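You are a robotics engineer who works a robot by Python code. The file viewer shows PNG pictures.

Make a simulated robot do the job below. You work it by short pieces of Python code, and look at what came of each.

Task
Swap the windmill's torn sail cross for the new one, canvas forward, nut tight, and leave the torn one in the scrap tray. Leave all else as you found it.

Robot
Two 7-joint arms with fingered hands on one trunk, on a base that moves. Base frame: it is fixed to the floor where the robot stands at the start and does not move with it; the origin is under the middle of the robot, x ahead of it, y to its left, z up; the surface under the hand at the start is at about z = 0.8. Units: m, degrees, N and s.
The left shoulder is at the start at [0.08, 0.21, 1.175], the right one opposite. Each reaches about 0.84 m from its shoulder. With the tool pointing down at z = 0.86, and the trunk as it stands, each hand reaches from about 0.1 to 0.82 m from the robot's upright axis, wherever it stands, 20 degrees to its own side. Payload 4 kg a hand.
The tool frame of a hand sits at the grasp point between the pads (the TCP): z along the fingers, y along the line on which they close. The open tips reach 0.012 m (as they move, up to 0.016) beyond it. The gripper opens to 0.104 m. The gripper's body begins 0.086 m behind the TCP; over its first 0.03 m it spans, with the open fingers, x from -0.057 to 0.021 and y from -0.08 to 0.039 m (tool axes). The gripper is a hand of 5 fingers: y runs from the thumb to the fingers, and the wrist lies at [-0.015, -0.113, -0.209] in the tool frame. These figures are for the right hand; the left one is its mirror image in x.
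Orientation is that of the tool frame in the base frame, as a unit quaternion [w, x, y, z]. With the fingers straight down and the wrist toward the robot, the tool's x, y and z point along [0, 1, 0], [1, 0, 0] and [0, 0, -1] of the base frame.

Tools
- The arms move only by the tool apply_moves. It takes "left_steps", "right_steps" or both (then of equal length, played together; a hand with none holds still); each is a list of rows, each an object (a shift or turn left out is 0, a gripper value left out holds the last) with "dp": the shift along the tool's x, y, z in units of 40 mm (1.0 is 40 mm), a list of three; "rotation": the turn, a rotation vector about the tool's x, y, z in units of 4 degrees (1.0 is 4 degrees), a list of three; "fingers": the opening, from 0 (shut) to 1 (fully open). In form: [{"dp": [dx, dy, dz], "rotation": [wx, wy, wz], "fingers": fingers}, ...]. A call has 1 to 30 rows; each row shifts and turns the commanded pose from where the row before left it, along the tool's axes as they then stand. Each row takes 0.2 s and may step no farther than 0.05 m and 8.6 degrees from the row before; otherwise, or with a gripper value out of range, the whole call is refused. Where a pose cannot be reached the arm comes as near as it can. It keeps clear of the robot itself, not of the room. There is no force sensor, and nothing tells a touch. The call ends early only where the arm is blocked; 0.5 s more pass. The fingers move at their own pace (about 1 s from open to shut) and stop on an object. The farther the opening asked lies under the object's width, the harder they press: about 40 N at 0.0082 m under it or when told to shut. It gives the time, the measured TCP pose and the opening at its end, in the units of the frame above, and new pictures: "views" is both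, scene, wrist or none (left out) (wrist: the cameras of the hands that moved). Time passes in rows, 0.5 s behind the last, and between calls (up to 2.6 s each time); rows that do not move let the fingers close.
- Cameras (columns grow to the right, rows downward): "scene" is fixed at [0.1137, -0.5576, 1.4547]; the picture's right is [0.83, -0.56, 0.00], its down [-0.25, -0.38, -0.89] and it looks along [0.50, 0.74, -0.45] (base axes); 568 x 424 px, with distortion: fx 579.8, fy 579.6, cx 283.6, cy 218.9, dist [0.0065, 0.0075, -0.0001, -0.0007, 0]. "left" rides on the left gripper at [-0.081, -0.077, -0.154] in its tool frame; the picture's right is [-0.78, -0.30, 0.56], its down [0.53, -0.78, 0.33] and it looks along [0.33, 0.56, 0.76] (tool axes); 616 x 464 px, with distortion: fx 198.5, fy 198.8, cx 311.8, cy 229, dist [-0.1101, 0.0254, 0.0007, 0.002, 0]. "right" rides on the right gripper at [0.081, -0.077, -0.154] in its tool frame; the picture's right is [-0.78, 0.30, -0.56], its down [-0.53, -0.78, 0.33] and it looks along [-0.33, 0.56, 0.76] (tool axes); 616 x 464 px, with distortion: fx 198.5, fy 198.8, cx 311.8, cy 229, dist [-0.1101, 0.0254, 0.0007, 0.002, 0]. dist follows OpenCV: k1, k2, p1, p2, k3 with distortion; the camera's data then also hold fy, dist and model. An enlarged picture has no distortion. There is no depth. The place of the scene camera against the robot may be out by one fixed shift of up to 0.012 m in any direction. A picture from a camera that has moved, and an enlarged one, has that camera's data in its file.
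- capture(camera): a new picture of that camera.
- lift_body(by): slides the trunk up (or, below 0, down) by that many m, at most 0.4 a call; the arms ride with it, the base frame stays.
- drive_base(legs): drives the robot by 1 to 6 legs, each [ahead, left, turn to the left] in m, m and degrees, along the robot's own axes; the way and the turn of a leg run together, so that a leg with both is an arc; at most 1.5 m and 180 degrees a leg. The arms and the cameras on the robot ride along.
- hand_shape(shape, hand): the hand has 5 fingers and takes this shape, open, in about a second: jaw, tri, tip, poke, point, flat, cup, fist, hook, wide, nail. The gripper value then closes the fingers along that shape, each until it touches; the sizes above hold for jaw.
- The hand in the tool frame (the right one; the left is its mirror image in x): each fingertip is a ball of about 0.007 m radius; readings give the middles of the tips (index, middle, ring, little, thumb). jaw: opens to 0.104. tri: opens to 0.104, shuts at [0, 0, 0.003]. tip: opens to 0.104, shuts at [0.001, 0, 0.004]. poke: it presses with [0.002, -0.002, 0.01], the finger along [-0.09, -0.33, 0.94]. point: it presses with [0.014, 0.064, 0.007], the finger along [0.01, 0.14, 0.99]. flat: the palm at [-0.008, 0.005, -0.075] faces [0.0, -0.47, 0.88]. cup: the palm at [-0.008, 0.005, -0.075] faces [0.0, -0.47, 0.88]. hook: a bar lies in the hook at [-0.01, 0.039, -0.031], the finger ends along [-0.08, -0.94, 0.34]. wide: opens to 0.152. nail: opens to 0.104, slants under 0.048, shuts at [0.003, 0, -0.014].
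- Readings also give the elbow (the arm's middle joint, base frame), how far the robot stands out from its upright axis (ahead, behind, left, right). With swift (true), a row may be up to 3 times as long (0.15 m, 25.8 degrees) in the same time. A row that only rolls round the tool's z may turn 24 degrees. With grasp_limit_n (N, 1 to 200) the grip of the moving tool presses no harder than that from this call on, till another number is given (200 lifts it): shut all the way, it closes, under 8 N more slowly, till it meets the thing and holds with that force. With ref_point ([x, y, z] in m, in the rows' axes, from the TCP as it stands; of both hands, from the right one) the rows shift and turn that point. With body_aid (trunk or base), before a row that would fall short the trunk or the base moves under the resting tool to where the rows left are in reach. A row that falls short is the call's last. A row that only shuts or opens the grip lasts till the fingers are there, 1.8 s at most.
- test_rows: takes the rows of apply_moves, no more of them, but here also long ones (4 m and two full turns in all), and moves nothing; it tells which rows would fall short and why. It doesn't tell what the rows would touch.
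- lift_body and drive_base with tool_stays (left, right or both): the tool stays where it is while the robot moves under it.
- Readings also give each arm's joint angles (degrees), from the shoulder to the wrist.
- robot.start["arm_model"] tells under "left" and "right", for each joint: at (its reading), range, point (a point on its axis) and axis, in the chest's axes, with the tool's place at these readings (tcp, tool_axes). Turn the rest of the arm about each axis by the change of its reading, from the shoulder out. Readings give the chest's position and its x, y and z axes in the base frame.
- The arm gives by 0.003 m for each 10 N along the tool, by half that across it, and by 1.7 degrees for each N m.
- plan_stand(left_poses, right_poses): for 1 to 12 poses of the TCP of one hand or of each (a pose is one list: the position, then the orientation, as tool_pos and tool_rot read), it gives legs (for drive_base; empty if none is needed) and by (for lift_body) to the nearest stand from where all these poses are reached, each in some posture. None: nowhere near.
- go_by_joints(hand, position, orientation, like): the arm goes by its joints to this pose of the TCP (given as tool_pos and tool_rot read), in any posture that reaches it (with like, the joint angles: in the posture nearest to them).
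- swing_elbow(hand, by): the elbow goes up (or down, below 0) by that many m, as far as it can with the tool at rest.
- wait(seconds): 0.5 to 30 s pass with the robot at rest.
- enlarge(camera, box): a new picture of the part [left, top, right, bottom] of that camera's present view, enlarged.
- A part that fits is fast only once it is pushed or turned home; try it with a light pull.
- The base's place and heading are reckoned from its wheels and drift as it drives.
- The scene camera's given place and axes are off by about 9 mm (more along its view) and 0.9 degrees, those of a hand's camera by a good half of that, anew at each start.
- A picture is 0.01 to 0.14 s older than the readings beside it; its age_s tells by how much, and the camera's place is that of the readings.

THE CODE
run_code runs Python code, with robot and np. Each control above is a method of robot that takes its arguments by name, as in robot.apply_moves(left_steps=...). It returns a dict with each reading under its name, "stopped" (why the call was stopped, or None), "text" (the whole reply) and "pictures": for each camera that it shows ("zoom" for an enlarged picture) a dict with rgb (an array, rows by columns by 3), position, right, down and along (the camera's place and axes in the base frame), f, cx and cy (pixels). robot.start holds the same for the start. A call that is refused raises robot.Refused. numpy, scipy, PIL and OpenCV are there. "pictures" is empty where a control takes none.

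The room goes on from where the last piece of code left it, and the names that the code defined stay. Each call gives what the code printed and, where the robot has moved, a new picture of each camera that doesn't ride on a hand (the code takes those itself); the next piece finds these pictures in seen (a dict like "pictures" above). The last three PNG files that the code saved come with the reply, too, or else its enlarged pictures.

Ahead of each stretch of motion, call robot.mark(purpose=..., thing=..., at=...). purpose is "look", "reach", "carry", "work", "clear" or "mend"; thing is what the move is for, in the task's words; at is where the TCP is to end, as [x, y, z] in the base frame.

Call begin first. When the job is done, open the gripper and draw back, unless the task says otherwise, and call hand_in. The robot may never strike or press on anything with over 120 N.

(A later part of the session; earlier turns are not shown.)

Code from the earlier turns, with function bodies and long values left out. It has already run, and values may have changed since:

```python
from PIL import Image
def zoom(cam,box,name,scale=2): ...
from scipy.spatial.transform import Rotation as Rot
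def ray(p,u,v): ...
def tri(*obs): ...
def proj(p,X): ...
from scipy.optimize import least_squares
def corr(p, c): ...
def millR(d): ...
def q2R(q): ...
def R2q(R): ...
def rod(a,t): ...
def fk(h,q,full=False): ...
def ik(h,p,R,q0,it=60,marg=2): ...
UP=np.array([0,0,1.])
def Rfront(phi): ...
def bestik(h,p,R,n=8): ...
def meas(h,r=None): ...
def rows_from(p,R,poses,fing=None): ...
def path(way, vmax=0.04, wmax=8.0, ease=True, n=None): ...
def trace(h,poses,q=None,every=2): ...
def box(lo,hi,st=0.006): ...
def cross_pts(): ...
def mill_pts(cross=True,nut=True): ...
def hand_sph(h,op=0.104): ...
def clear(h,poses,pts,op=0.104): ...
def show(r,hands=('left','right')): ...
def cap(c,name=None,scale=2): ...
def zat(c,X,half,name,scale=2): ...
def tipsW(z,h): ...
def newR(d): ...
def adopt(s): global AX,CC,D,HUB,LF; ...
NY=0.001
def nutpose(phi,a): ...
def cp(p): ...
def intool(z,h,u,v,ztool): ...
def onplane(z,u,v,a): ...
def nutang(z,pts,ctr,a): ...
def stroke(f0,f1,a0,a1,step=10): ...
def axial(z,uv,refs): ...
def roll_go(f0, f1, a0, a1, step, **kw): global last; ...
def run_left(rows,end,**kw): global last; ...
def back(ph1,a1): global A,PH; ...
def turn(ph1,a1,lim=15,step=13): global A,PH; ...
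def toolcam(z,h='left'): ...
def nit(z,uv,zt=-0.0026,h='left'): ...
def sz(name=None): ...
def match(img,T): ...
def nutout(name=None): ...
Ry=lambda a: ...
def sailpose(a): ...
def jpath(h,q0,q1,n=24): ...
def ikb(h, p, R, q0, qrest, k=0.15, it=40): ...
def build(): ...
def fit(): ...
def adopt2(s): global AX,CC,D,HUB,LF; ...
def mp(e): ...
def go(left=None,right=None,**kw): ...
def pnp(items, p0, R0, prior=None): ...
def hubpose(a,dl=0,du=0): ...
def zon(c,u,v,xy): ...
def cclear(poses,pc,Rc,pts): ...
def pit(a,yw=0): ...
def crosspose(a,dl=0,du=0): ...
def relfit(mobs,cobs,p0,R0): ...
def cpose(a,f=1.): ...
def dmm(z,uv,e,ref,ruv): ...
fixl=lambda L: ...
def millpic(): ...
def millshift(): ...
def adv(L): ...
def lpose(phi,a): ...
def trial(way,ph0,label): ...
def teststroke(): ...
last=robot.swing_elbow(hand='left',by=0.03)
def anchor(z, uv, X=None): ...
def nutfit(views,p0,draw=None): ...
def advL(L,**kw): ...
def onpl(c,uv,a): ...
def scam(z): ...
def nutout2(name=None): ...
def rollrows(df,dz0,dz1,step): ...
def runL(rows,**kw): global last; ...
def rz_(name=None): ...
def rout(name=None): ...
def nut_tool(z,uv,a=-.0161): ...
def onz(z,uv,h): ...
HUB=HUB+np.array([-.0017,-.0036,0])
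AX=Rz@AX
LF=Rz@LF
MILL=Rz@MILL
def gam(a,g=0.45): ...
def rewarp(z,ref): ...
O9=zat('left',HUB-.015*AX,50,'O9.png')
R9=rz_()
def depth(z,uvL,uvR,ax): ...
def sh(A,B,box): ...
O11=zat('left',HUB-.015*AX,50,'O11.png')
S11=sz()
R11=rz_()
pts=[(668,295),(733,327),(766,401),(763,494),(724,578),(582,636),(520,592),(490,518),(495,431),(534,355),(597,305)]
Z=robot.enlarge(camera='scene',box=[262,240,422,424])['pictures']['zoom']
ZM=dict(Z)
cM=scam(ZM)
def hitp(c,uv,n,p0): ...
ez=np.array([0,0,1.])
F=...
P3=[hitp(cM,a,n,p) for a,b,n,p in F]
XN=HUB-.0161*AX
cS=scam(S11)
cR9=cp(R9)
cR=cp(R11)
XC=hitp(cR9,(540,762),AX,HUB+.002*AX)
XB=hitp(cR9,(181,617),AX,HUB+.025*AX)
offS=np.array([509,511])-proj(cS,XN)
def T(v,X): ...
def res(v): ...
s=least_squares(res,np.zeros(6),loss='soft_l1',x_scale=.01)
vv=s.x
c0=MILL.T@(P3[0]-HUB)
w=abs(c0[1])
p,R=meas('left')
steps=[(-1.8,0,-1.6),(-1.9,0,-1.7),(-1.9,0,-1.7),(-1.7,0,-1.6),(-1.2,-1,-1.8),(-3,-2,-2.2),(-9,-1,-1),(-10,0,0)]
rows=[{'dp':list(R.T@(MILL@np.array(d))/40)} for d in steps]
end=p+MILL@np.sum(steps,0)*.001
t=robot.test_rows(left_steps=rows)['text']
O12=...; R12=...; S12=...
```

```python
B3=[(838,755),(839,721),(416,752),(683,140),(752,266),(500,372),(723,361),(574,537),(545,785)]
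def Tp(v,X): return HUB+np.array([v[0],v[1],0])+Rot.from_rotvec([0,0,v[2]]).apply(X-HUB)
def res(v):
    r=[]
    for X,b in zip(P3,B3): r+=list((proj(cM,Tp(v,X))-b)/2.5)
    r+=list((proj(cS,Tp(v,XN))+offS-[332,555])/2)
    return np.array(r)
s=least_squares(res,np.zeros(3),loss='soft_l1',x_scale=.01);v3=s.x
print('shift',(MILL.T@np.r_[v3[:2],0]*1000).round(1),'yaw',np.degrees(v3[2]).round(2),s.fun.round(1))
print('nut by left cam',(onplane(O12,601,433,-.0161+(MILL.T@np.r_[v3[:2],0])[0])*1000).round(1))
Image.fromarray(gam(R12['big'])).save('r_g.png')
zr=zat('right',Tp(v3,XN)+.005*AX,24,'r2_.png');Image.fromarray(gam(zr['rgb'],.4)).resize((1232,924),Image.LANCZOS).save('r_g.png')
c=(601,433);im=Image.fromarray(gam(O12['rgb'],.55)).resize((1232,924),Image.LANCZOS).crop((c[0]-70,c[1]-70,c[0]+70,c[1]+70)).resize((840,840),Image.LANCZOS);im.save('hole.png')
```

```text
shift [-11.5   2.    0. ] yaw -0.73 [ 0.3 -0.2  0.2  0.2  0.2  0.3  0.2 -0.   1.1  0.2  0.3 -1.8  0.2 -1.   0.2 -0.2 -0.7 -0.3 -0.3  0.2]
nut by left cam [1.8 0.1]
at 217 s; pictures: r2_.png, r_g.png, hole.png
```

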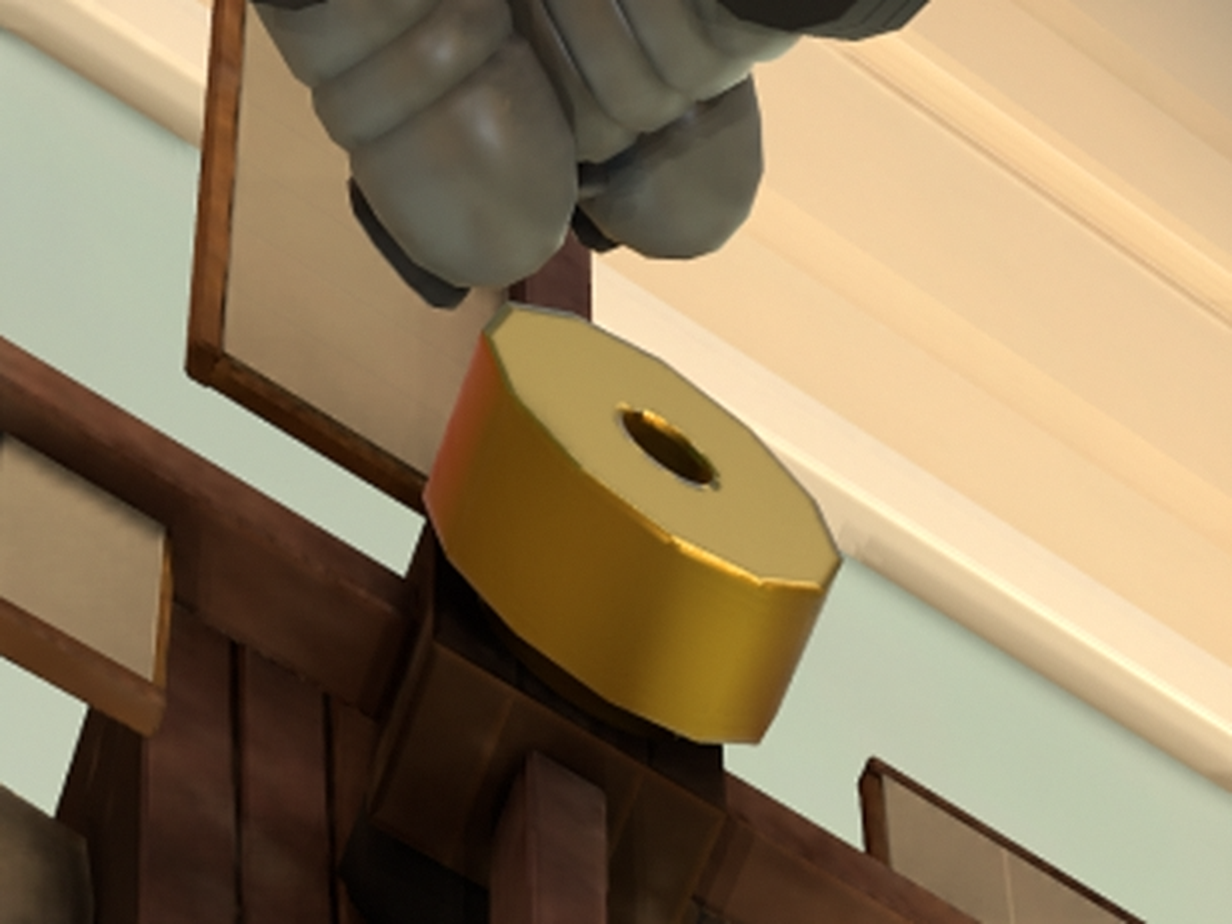

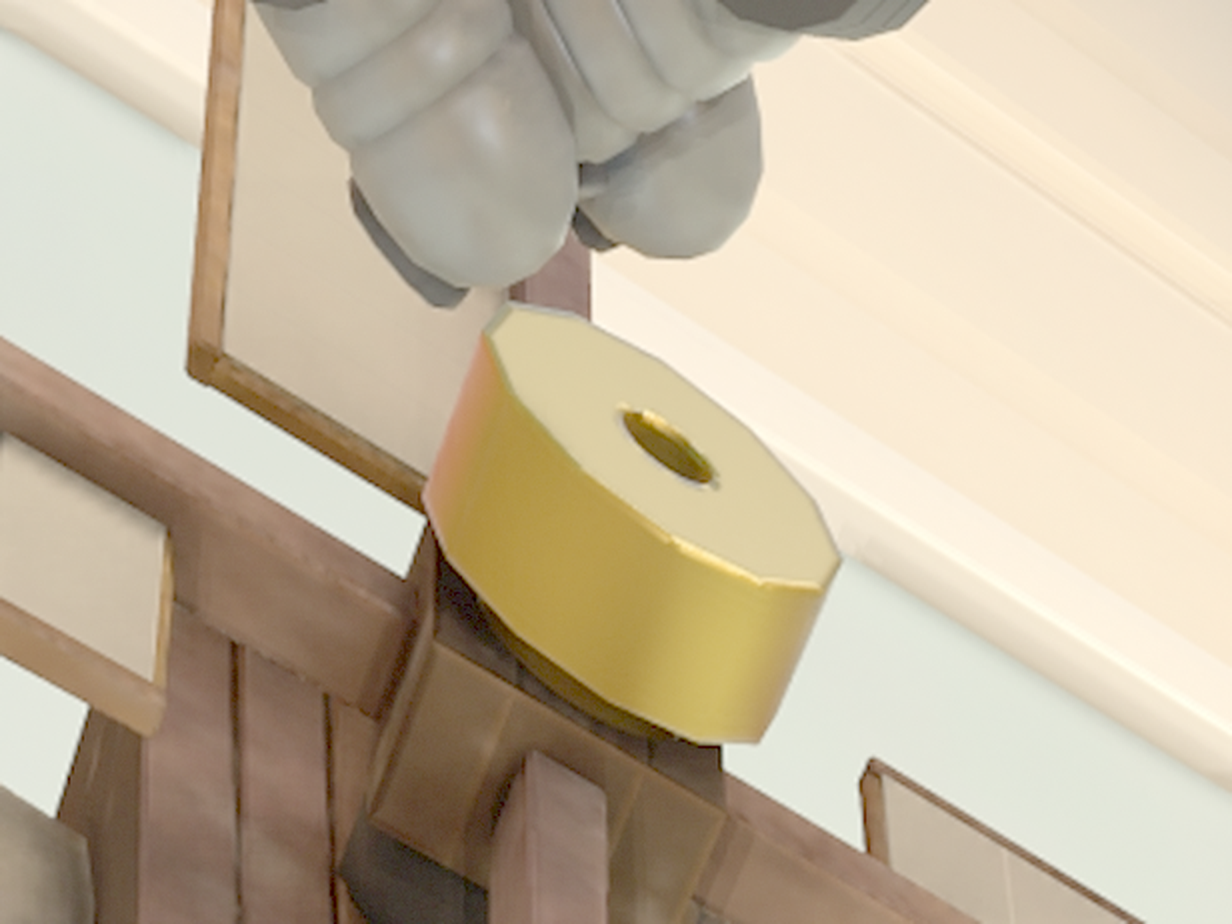

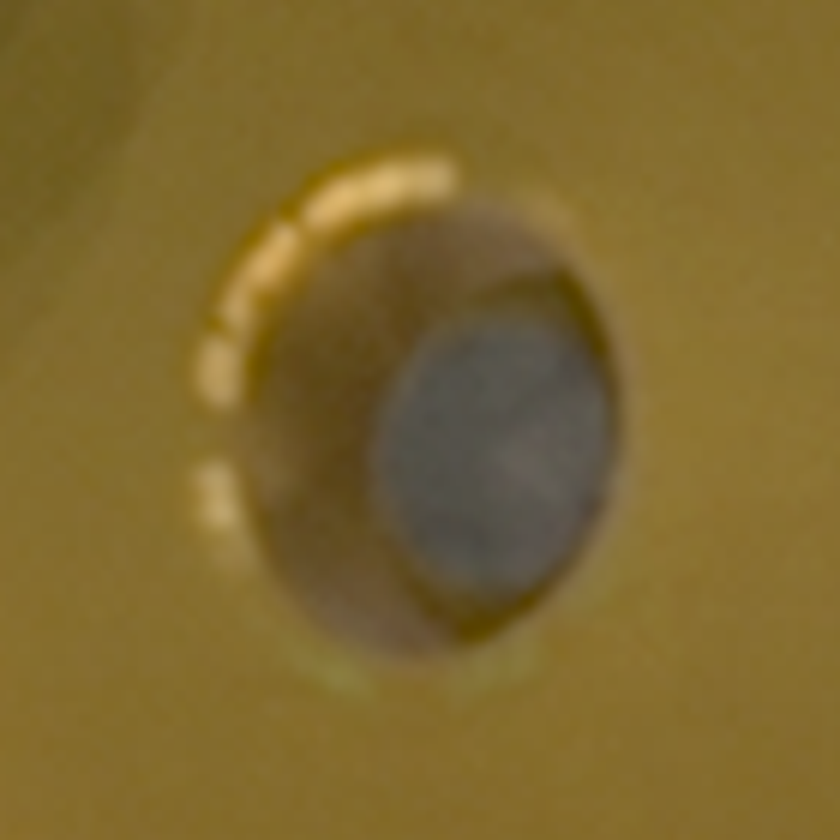

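```python
HUB1=HUB.copy();HUB=Tp(v3,HUB1)
Rz=rod(ez,v3[2]);AX=Rz@AX;LF=Rz@LF;MILL=Rz@MILL
pts=[(586,292),(654,294),(710,333),(733,408),(726,490),(684,557),(616,588),(547,579),(495,532),(475,460)]
print(nutang(O12,pts,(602,436),-.0161),HUB.round(4),np.degrees(np.arctan2(AX[1],AX[0])).round(2))
p,R=meas('left');q0=MILL.T@(p+NY*R[:,1]-HUB);ph0=194.5
def rel_rows(poses,p,R):
    rows=[]
    for pt,Rt in poses:
        dp=R.T@((pt+NY*Rt[:,1])-(p+NY*R[:,1]));rv=np.degrees(Rot.from_matrix(R.T@Rt).as_rotvec())
        rows.append({'dp':[float(x) for x in dp/.04],'rotation':[float(x) for x in rv/4]});p,R=pt,Rt
    return rows
def LP(phi,a,l=0,u=0):
    pt,Rt=lpose(phi,a);return pt+l*LF+u*UP,Rt
way=[(190,q0[0],.55),(183,q0[0],.15),(175,q0[0]+.001,0),(167,-.028,0),(159,-.021,0),(151,-.0155,0),(143,-.0132,0)]
poses=[LP(f,a,k*q0[1],k*q0[2]) for f,a,k in way]
rows=rel_rows(poses,p,R);rows[0]['fingers']=0.42
rows+=[{'rotation':[0,0,-x/4]} for x in (16,20,20,12,5)]
t=robot.test_rows(left_steps=rows,ref_point=[0,NY,0])['text'];print(t[:300])
if t.startswith('every'):
    robot.mark(purpose='reach',thing='nut',at=[round(float(x),4) for x in lpose(70,-.0132)[0]])
    runL(rows)
    O13=zat('left',HUB-.015*AX,50,'O13.png')
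    G0=millpic()[0];print(millshift())
```

```text
(array([-0.5,  0.4]), np.float64(1.1), np.float64(13.32)) [ 0.4895 -0.0402  0.975 ] -2.08
every row is in reach
left fingertips at the last pose, as now bent (base frame): [[0.478, -0.04, 0.968], [0.48, -0.043, 0.987], [0.412, -0.026, 0.998], [0.408, -0.02, 1.007], [0.476, -0.046, 0.979]]
t 220.2 tcp [-14.1  -1.5  -1.3] axis pt [-2.4 -0.9] phi 70.0 w 0.0427 q [  62   26 -119  106  -90  -25   37] chest z 1.1846 None []
   tips [[-9.7, 28.9, 3.9], [8.5, 29.0, 3.1], [0.0, -29.6, 3.6]]
(array([0., 0.]), 1.0)
at 220 s; pictures: scene, O13.png
```

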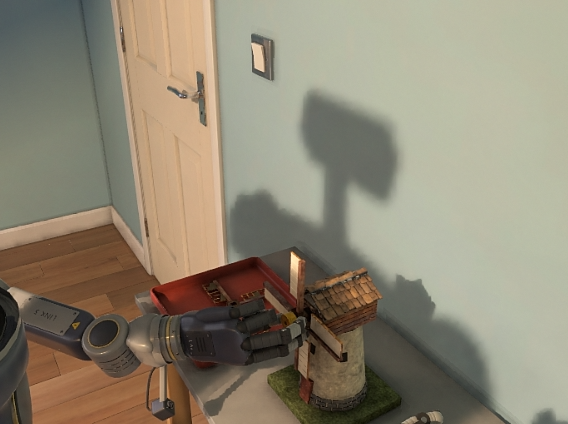

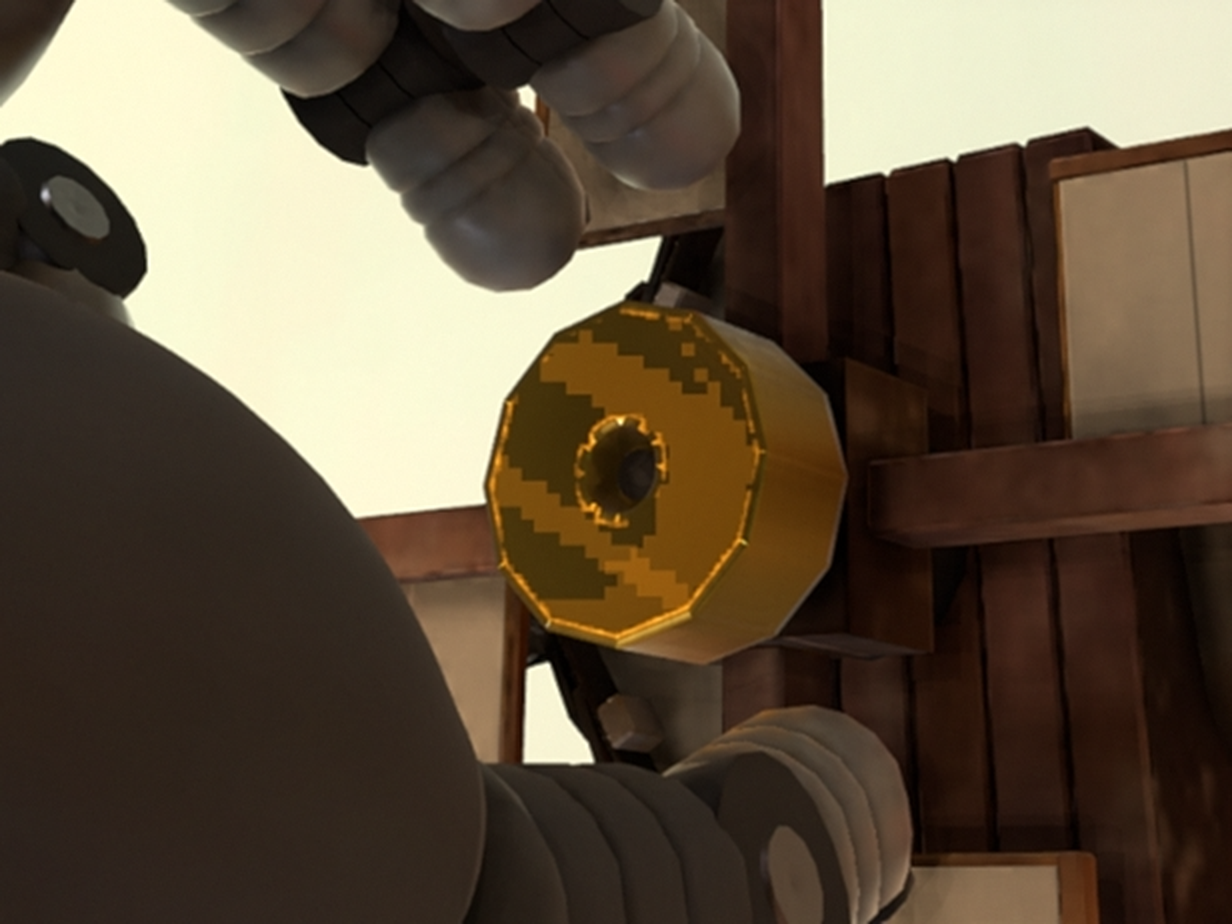

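```python
pts=[(627,301),(694,315),(743,368),(761,453),(744,543),(690,614),(619,645),(547,626),(499,566),(485,485),(506,401),(559,334)]
print(nutang(O13,pts,np.mean(pts,0),-.0161),nut_tool(O13,np.mean(pts,0)))
```

```text
(array([ 1.6, -0.2]), np.float64(2.1), np.float64(13.24)) [ 2.1 -2.5 -2. ]
at 220 s; pictures: none, as the robot has not moved
```

```python
robot.mark(purpose='work',thing='nut',at=[round(float(x),4) for x in lpose(90,-.0132)[0]])
rows=[{'dp':[1.3/40,-3.0/40,0.7/40]},{'fingers':0.0}]+rollrows(20,0,0,8)
runL(rows,grasp_limit_n=20)
O14=zat('left',HUB-.015*AX,50,'O14.png')
print(millshift())
```

```text
t 222.8 tcp [-11.    1.4   1.3] axis pt [0.4 1.3] phi 90.1 w 0.0174 q [  51   37 -114  113  -49  -32   -9] chest z 1.1845 None []
   tips [[-8.3, 16.5, 4.3], [9.5, 14.1, 4.4], [-4.8, -17.0, 1.6]]
(array([0., 0.]), 1.0)
at 223 s; pictures: scene, O14.png
```

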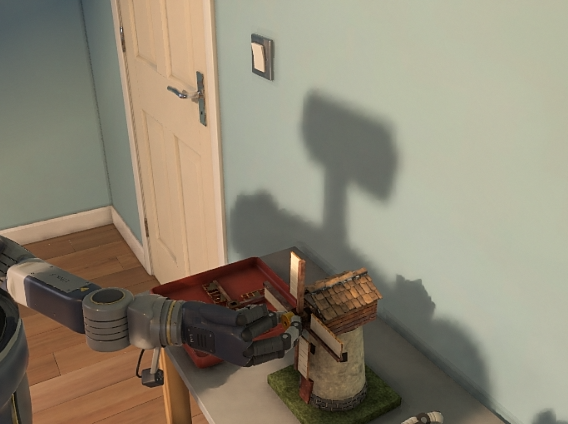

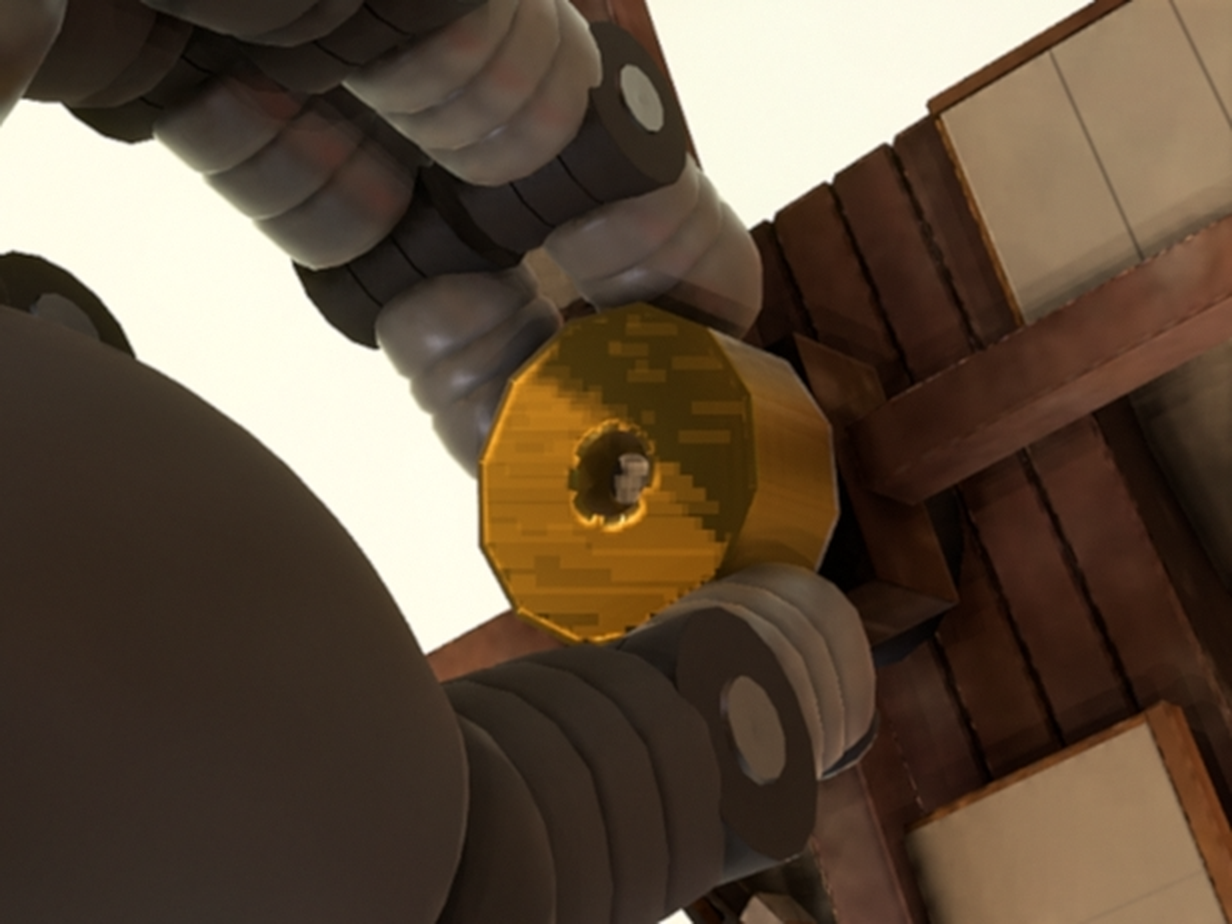

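```python
pts=[(641,302),(708,328),(749,395),(753,487),(719,575),(584,644),(517,612),(481,546),(481,458),(511,378),(570,320)]
print(nutang(O14,pts,(614,474),-.0161),nut_tool(O14,(614,474)))
```

```text
(array([1.4, 0.8]), np.float64(2.7), np.float64(13.29)) [-0.6  0.  -5.1]
at 223 s; pictures: none, as the robot has not moved
```

```python
runL([{'rotation':[0,0,1.0]},{'rotation':[0,0,1.0]}])
O15=zat('left',HUB-.015*AX,50,'O15.png')
print(millshift())
```

```text
t 223.6 tcp [-11.    1.2   1.1] axis pt [0.2 1. ] phi 97.4 w 0.0172 q [  46   44 -112  114  -39  -38  -17] chest z 1.1845 None []
   tips [[-8.3, 16.5, 4.3], [9.8, 14.3, 3.8], [-4.8, -16.2, 2.5]]
(array([0., 0.]), 1.0)
at 224 s; pictures: scene, O15.png
```

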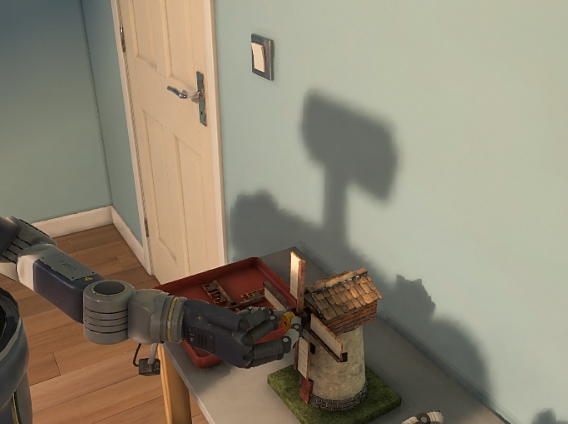

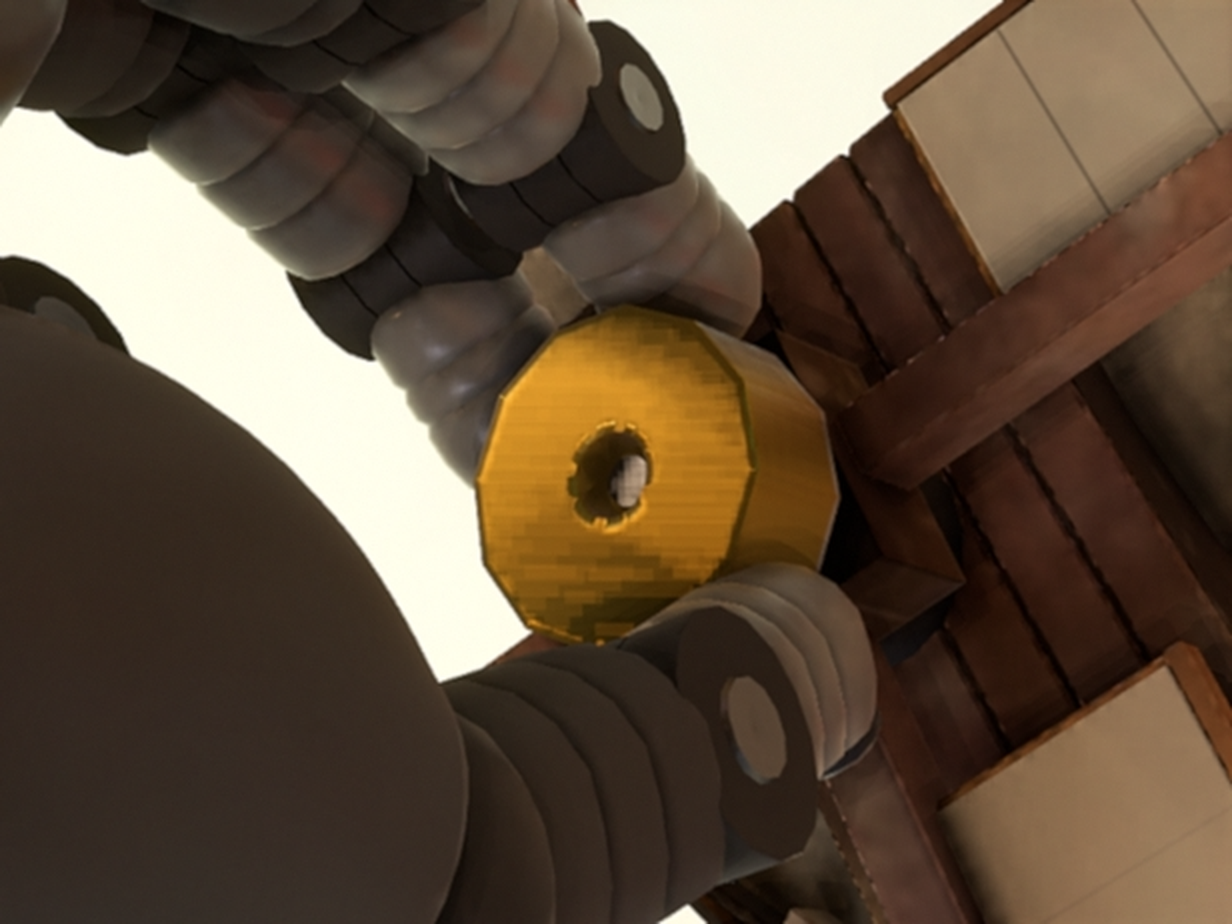

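```python
pts=[(623,305),(693,321),(741,382),(753,471),(730,561),(600,647),(530,627),(485,564),(477,480),(500,397),(554,332)]
print(nutang(O15,pts,(612,476),-.0161),nut_tool(O15,(612,476)))
```

```text
(array([1.2, 0.9]), np.float64(3.3), np.float64(13.37)) [-0.2  0.1 -5.1]
at 224 s; pictures: none, as the robot has not moved
```

```python
p,R=meas('left')
steps=[(-6,0,0),(-14,0,0),(-18,2,0),(-14,12,3),(-8,20,6),(-3,16,5),(0,6,2)]
rows=[{'fingers':0.45}]+[{'dp':list(R.T@(MILL@np.array(d))/40)} for d in steps]
rows[4]['fingers']=0.8
end=p+MILL@np.sum(steps,0)*.001
t=robot.test_rows(left_steps=rows)['text'];print(t[:300])
if t.startswith('every'):
    robot.mark(purpose='clear',thing='nut',at=[round(float(x),4) for x in end])
    runL(rows)
    print(millshift())
    F1=zat('left',HUB,130,'F1_.png')
    S16=sz();Image.fromarray(gam(S16['big'])).save('s_g.png')
    Z4=dict(robot.enlarge(camera='scene',box=[140,235,420,424])['pictures']['zoom'])
    Image.fromarray(Z4['rgb']).resize((Z4['rgb'].shape[1]*2,Z4['rgb'].shape[0]*2),Image.LANCZOS).save('mill4.png')
    print('hole',sh(S12['big'],S16['big'],(280,480,390,630)),'hub',sh(S12['big'],S16['big'],(640,260,850,520)),'body',sh(S12['big'],S16['big'],(900,50,1080,300)))
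```

```text
every row is in reach
left fingertips at the last pose, as now bent (base frame): [[0.421, 0.004, 0.982], [0.421, 0.005, 1.0], [0.351, 0.024, 1.017], [0.346, 0.024, 1.03], [0.421, 0.038, 0.989]]
t 227.0 tcp [-73.9  57.1  17.5] axis pt [56.1 17.4] phi 97.9 w 0.082 q [  65   52 -131  129  -47  -40  -12] chest z 1.1845 None []
   tips [[-7.7, 47.8, 3.7], [8.8, 49.2, 4.3], [-0.8, -50.0, 2.3]]
(array([0., 0.]), 1.0)
hole ((0, 0), 0.98) hub ((0, 1), 0.99) body ((0, 0), 0.99)
at 227 s; pictures: scene, F1_.png, s_g.png, mill4.png
```

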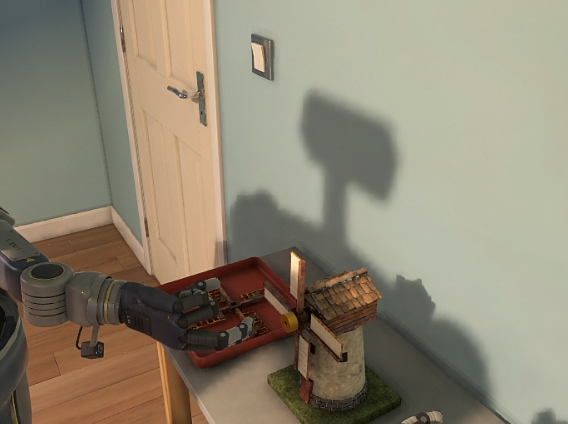

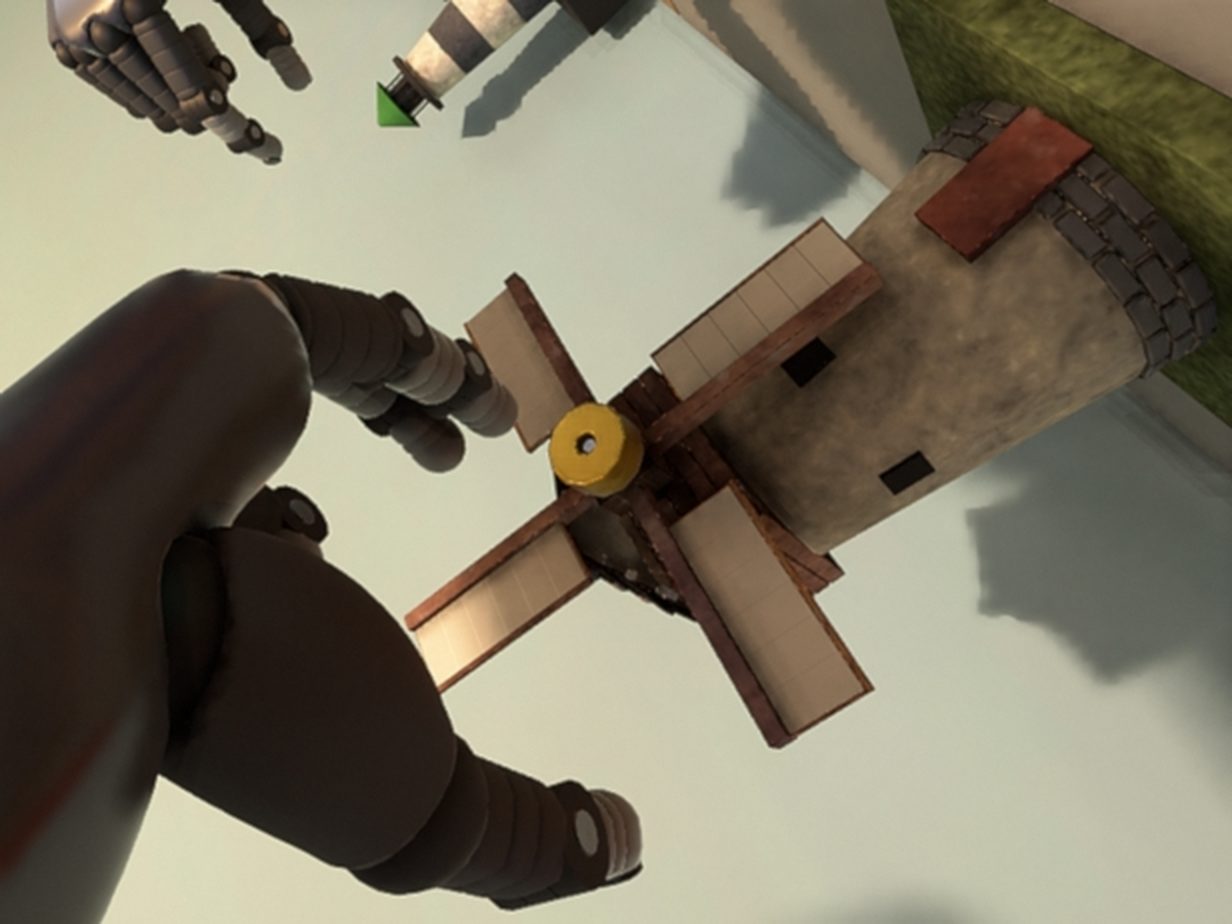

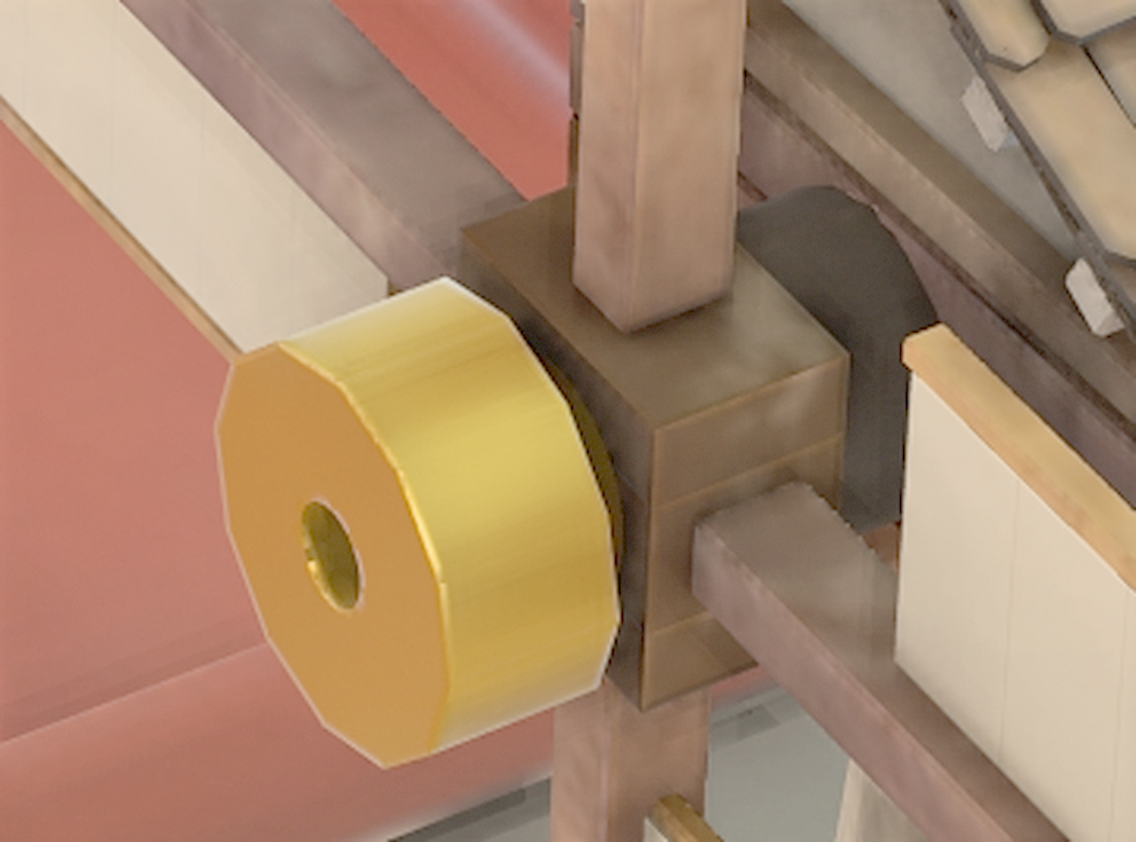

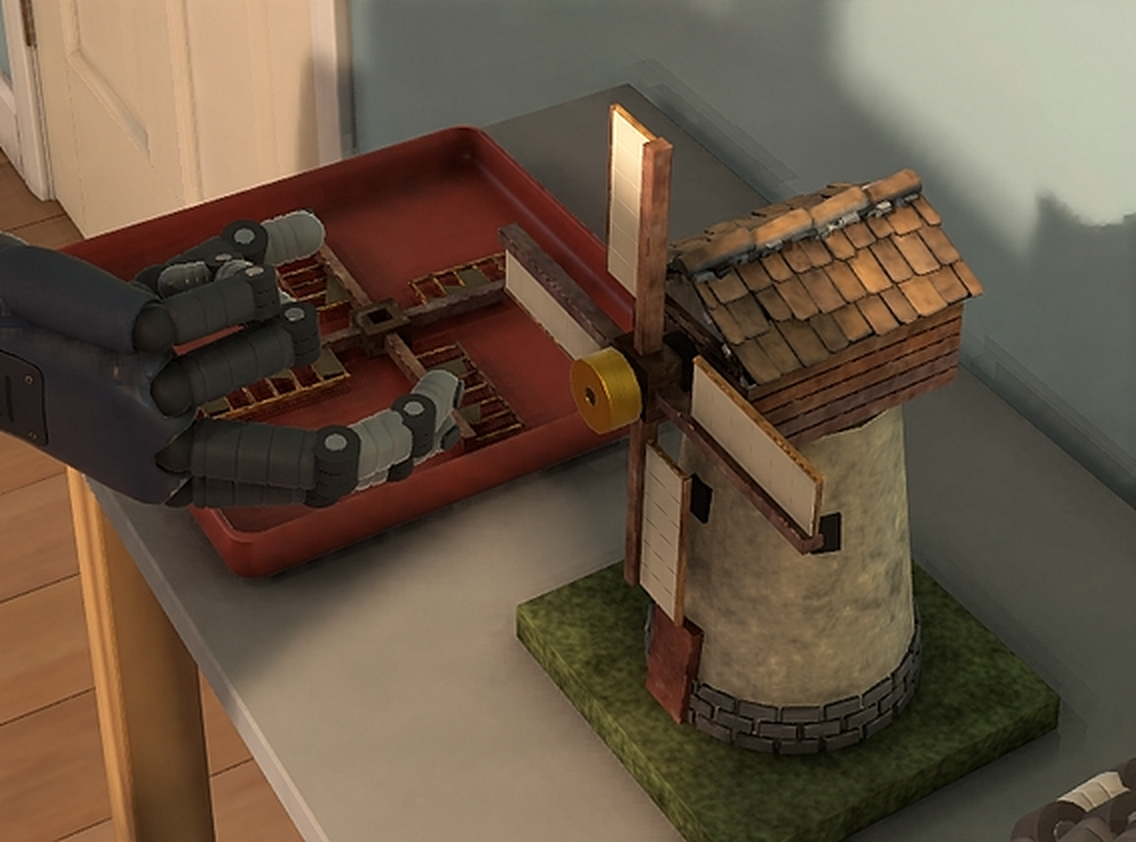

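```python
for c in ('left','right'):
    p=robot.capture(camera=c)['pictures'][c];Image.fromarray(p['rgb']).resize((1232,928),Image.LANCZOS).save(f'final_{c}.png')
print(last['left_gripper_width'],last['right_gripper_width'],(HUB-np.array([0.5026,-0.0389,0.975])).round(4))
```

```text
0.082 0.0437 [-0.0131 -0.0013 -0.    ]
at 227 s; pictures: final_left.png, final_right.png
```

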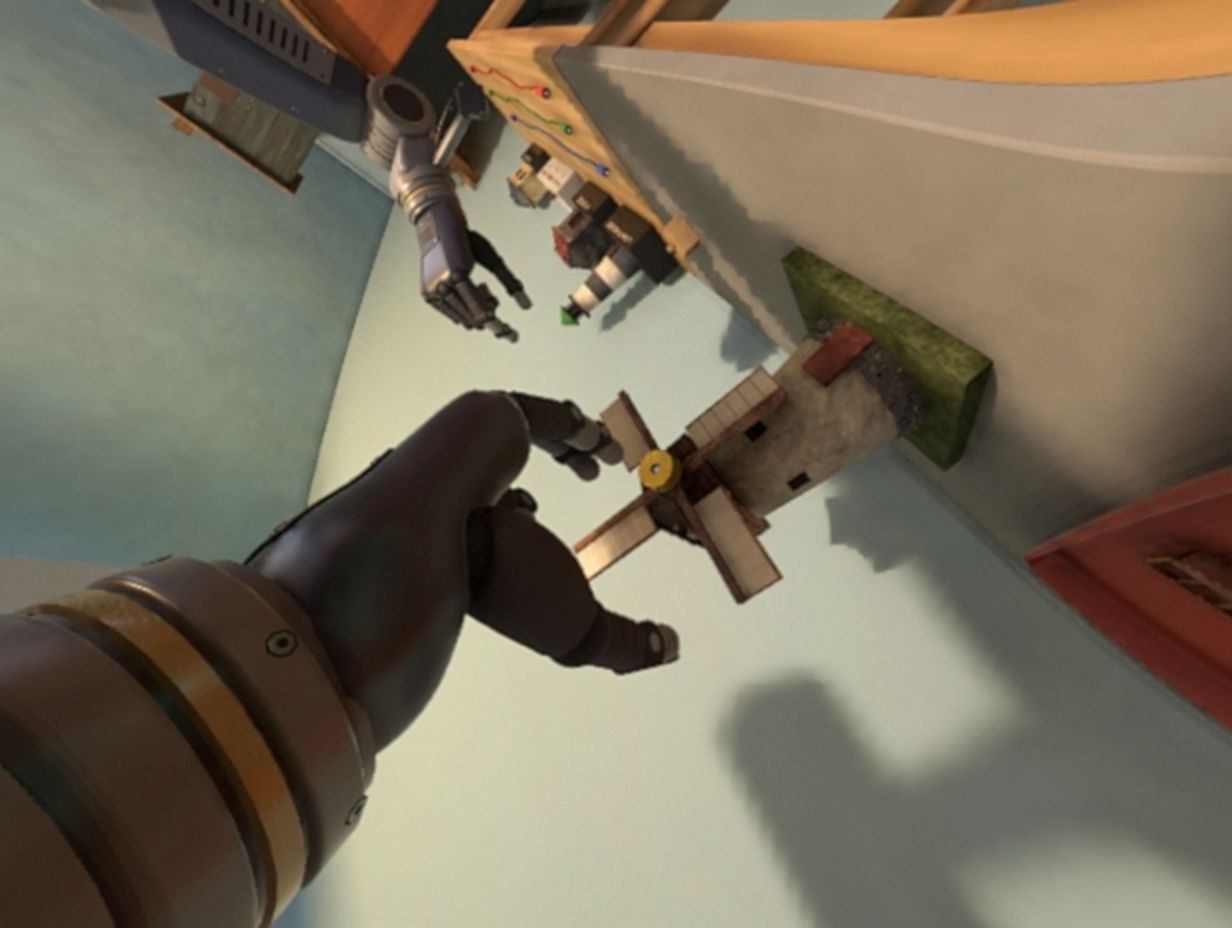

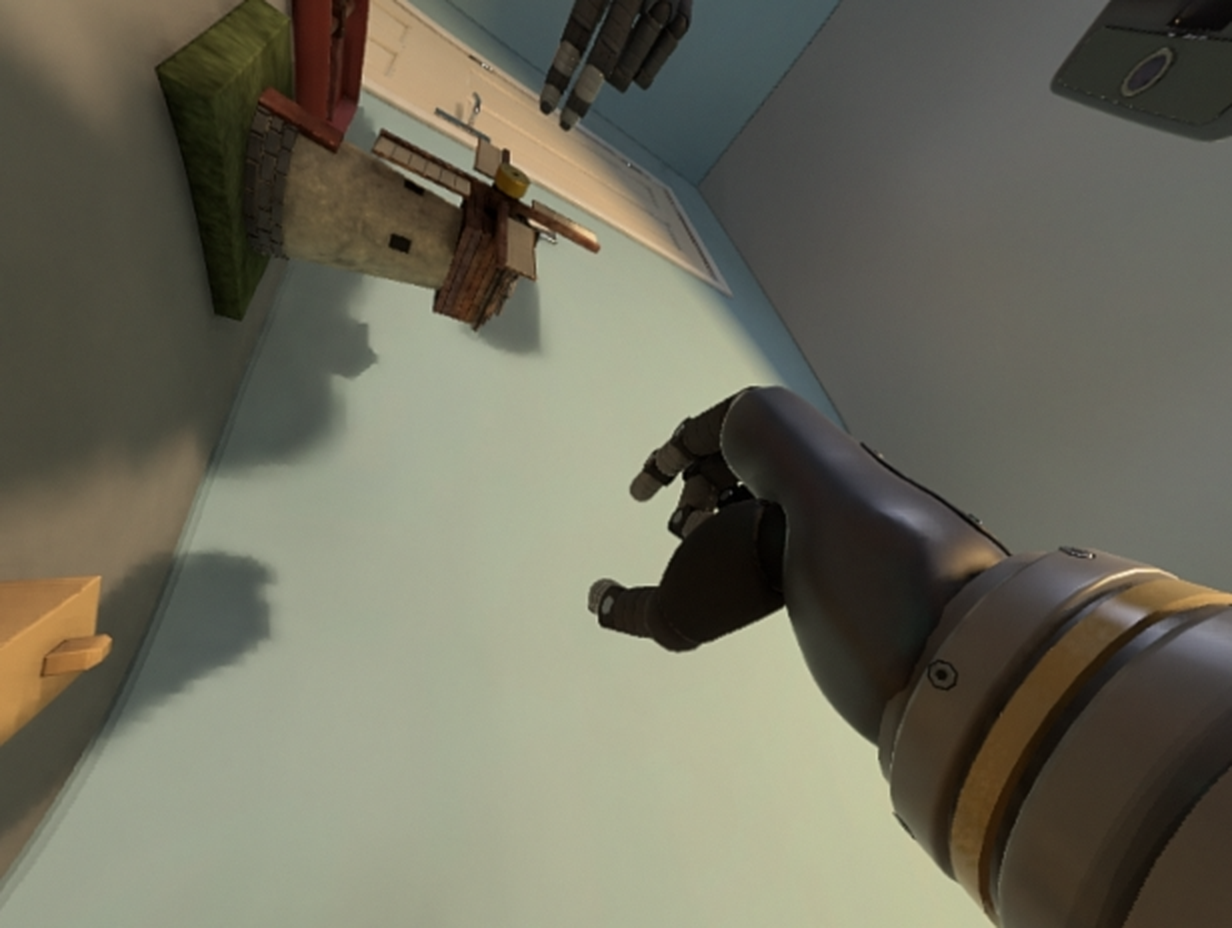

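Request:
hand_in()

```text
Handed in.
```

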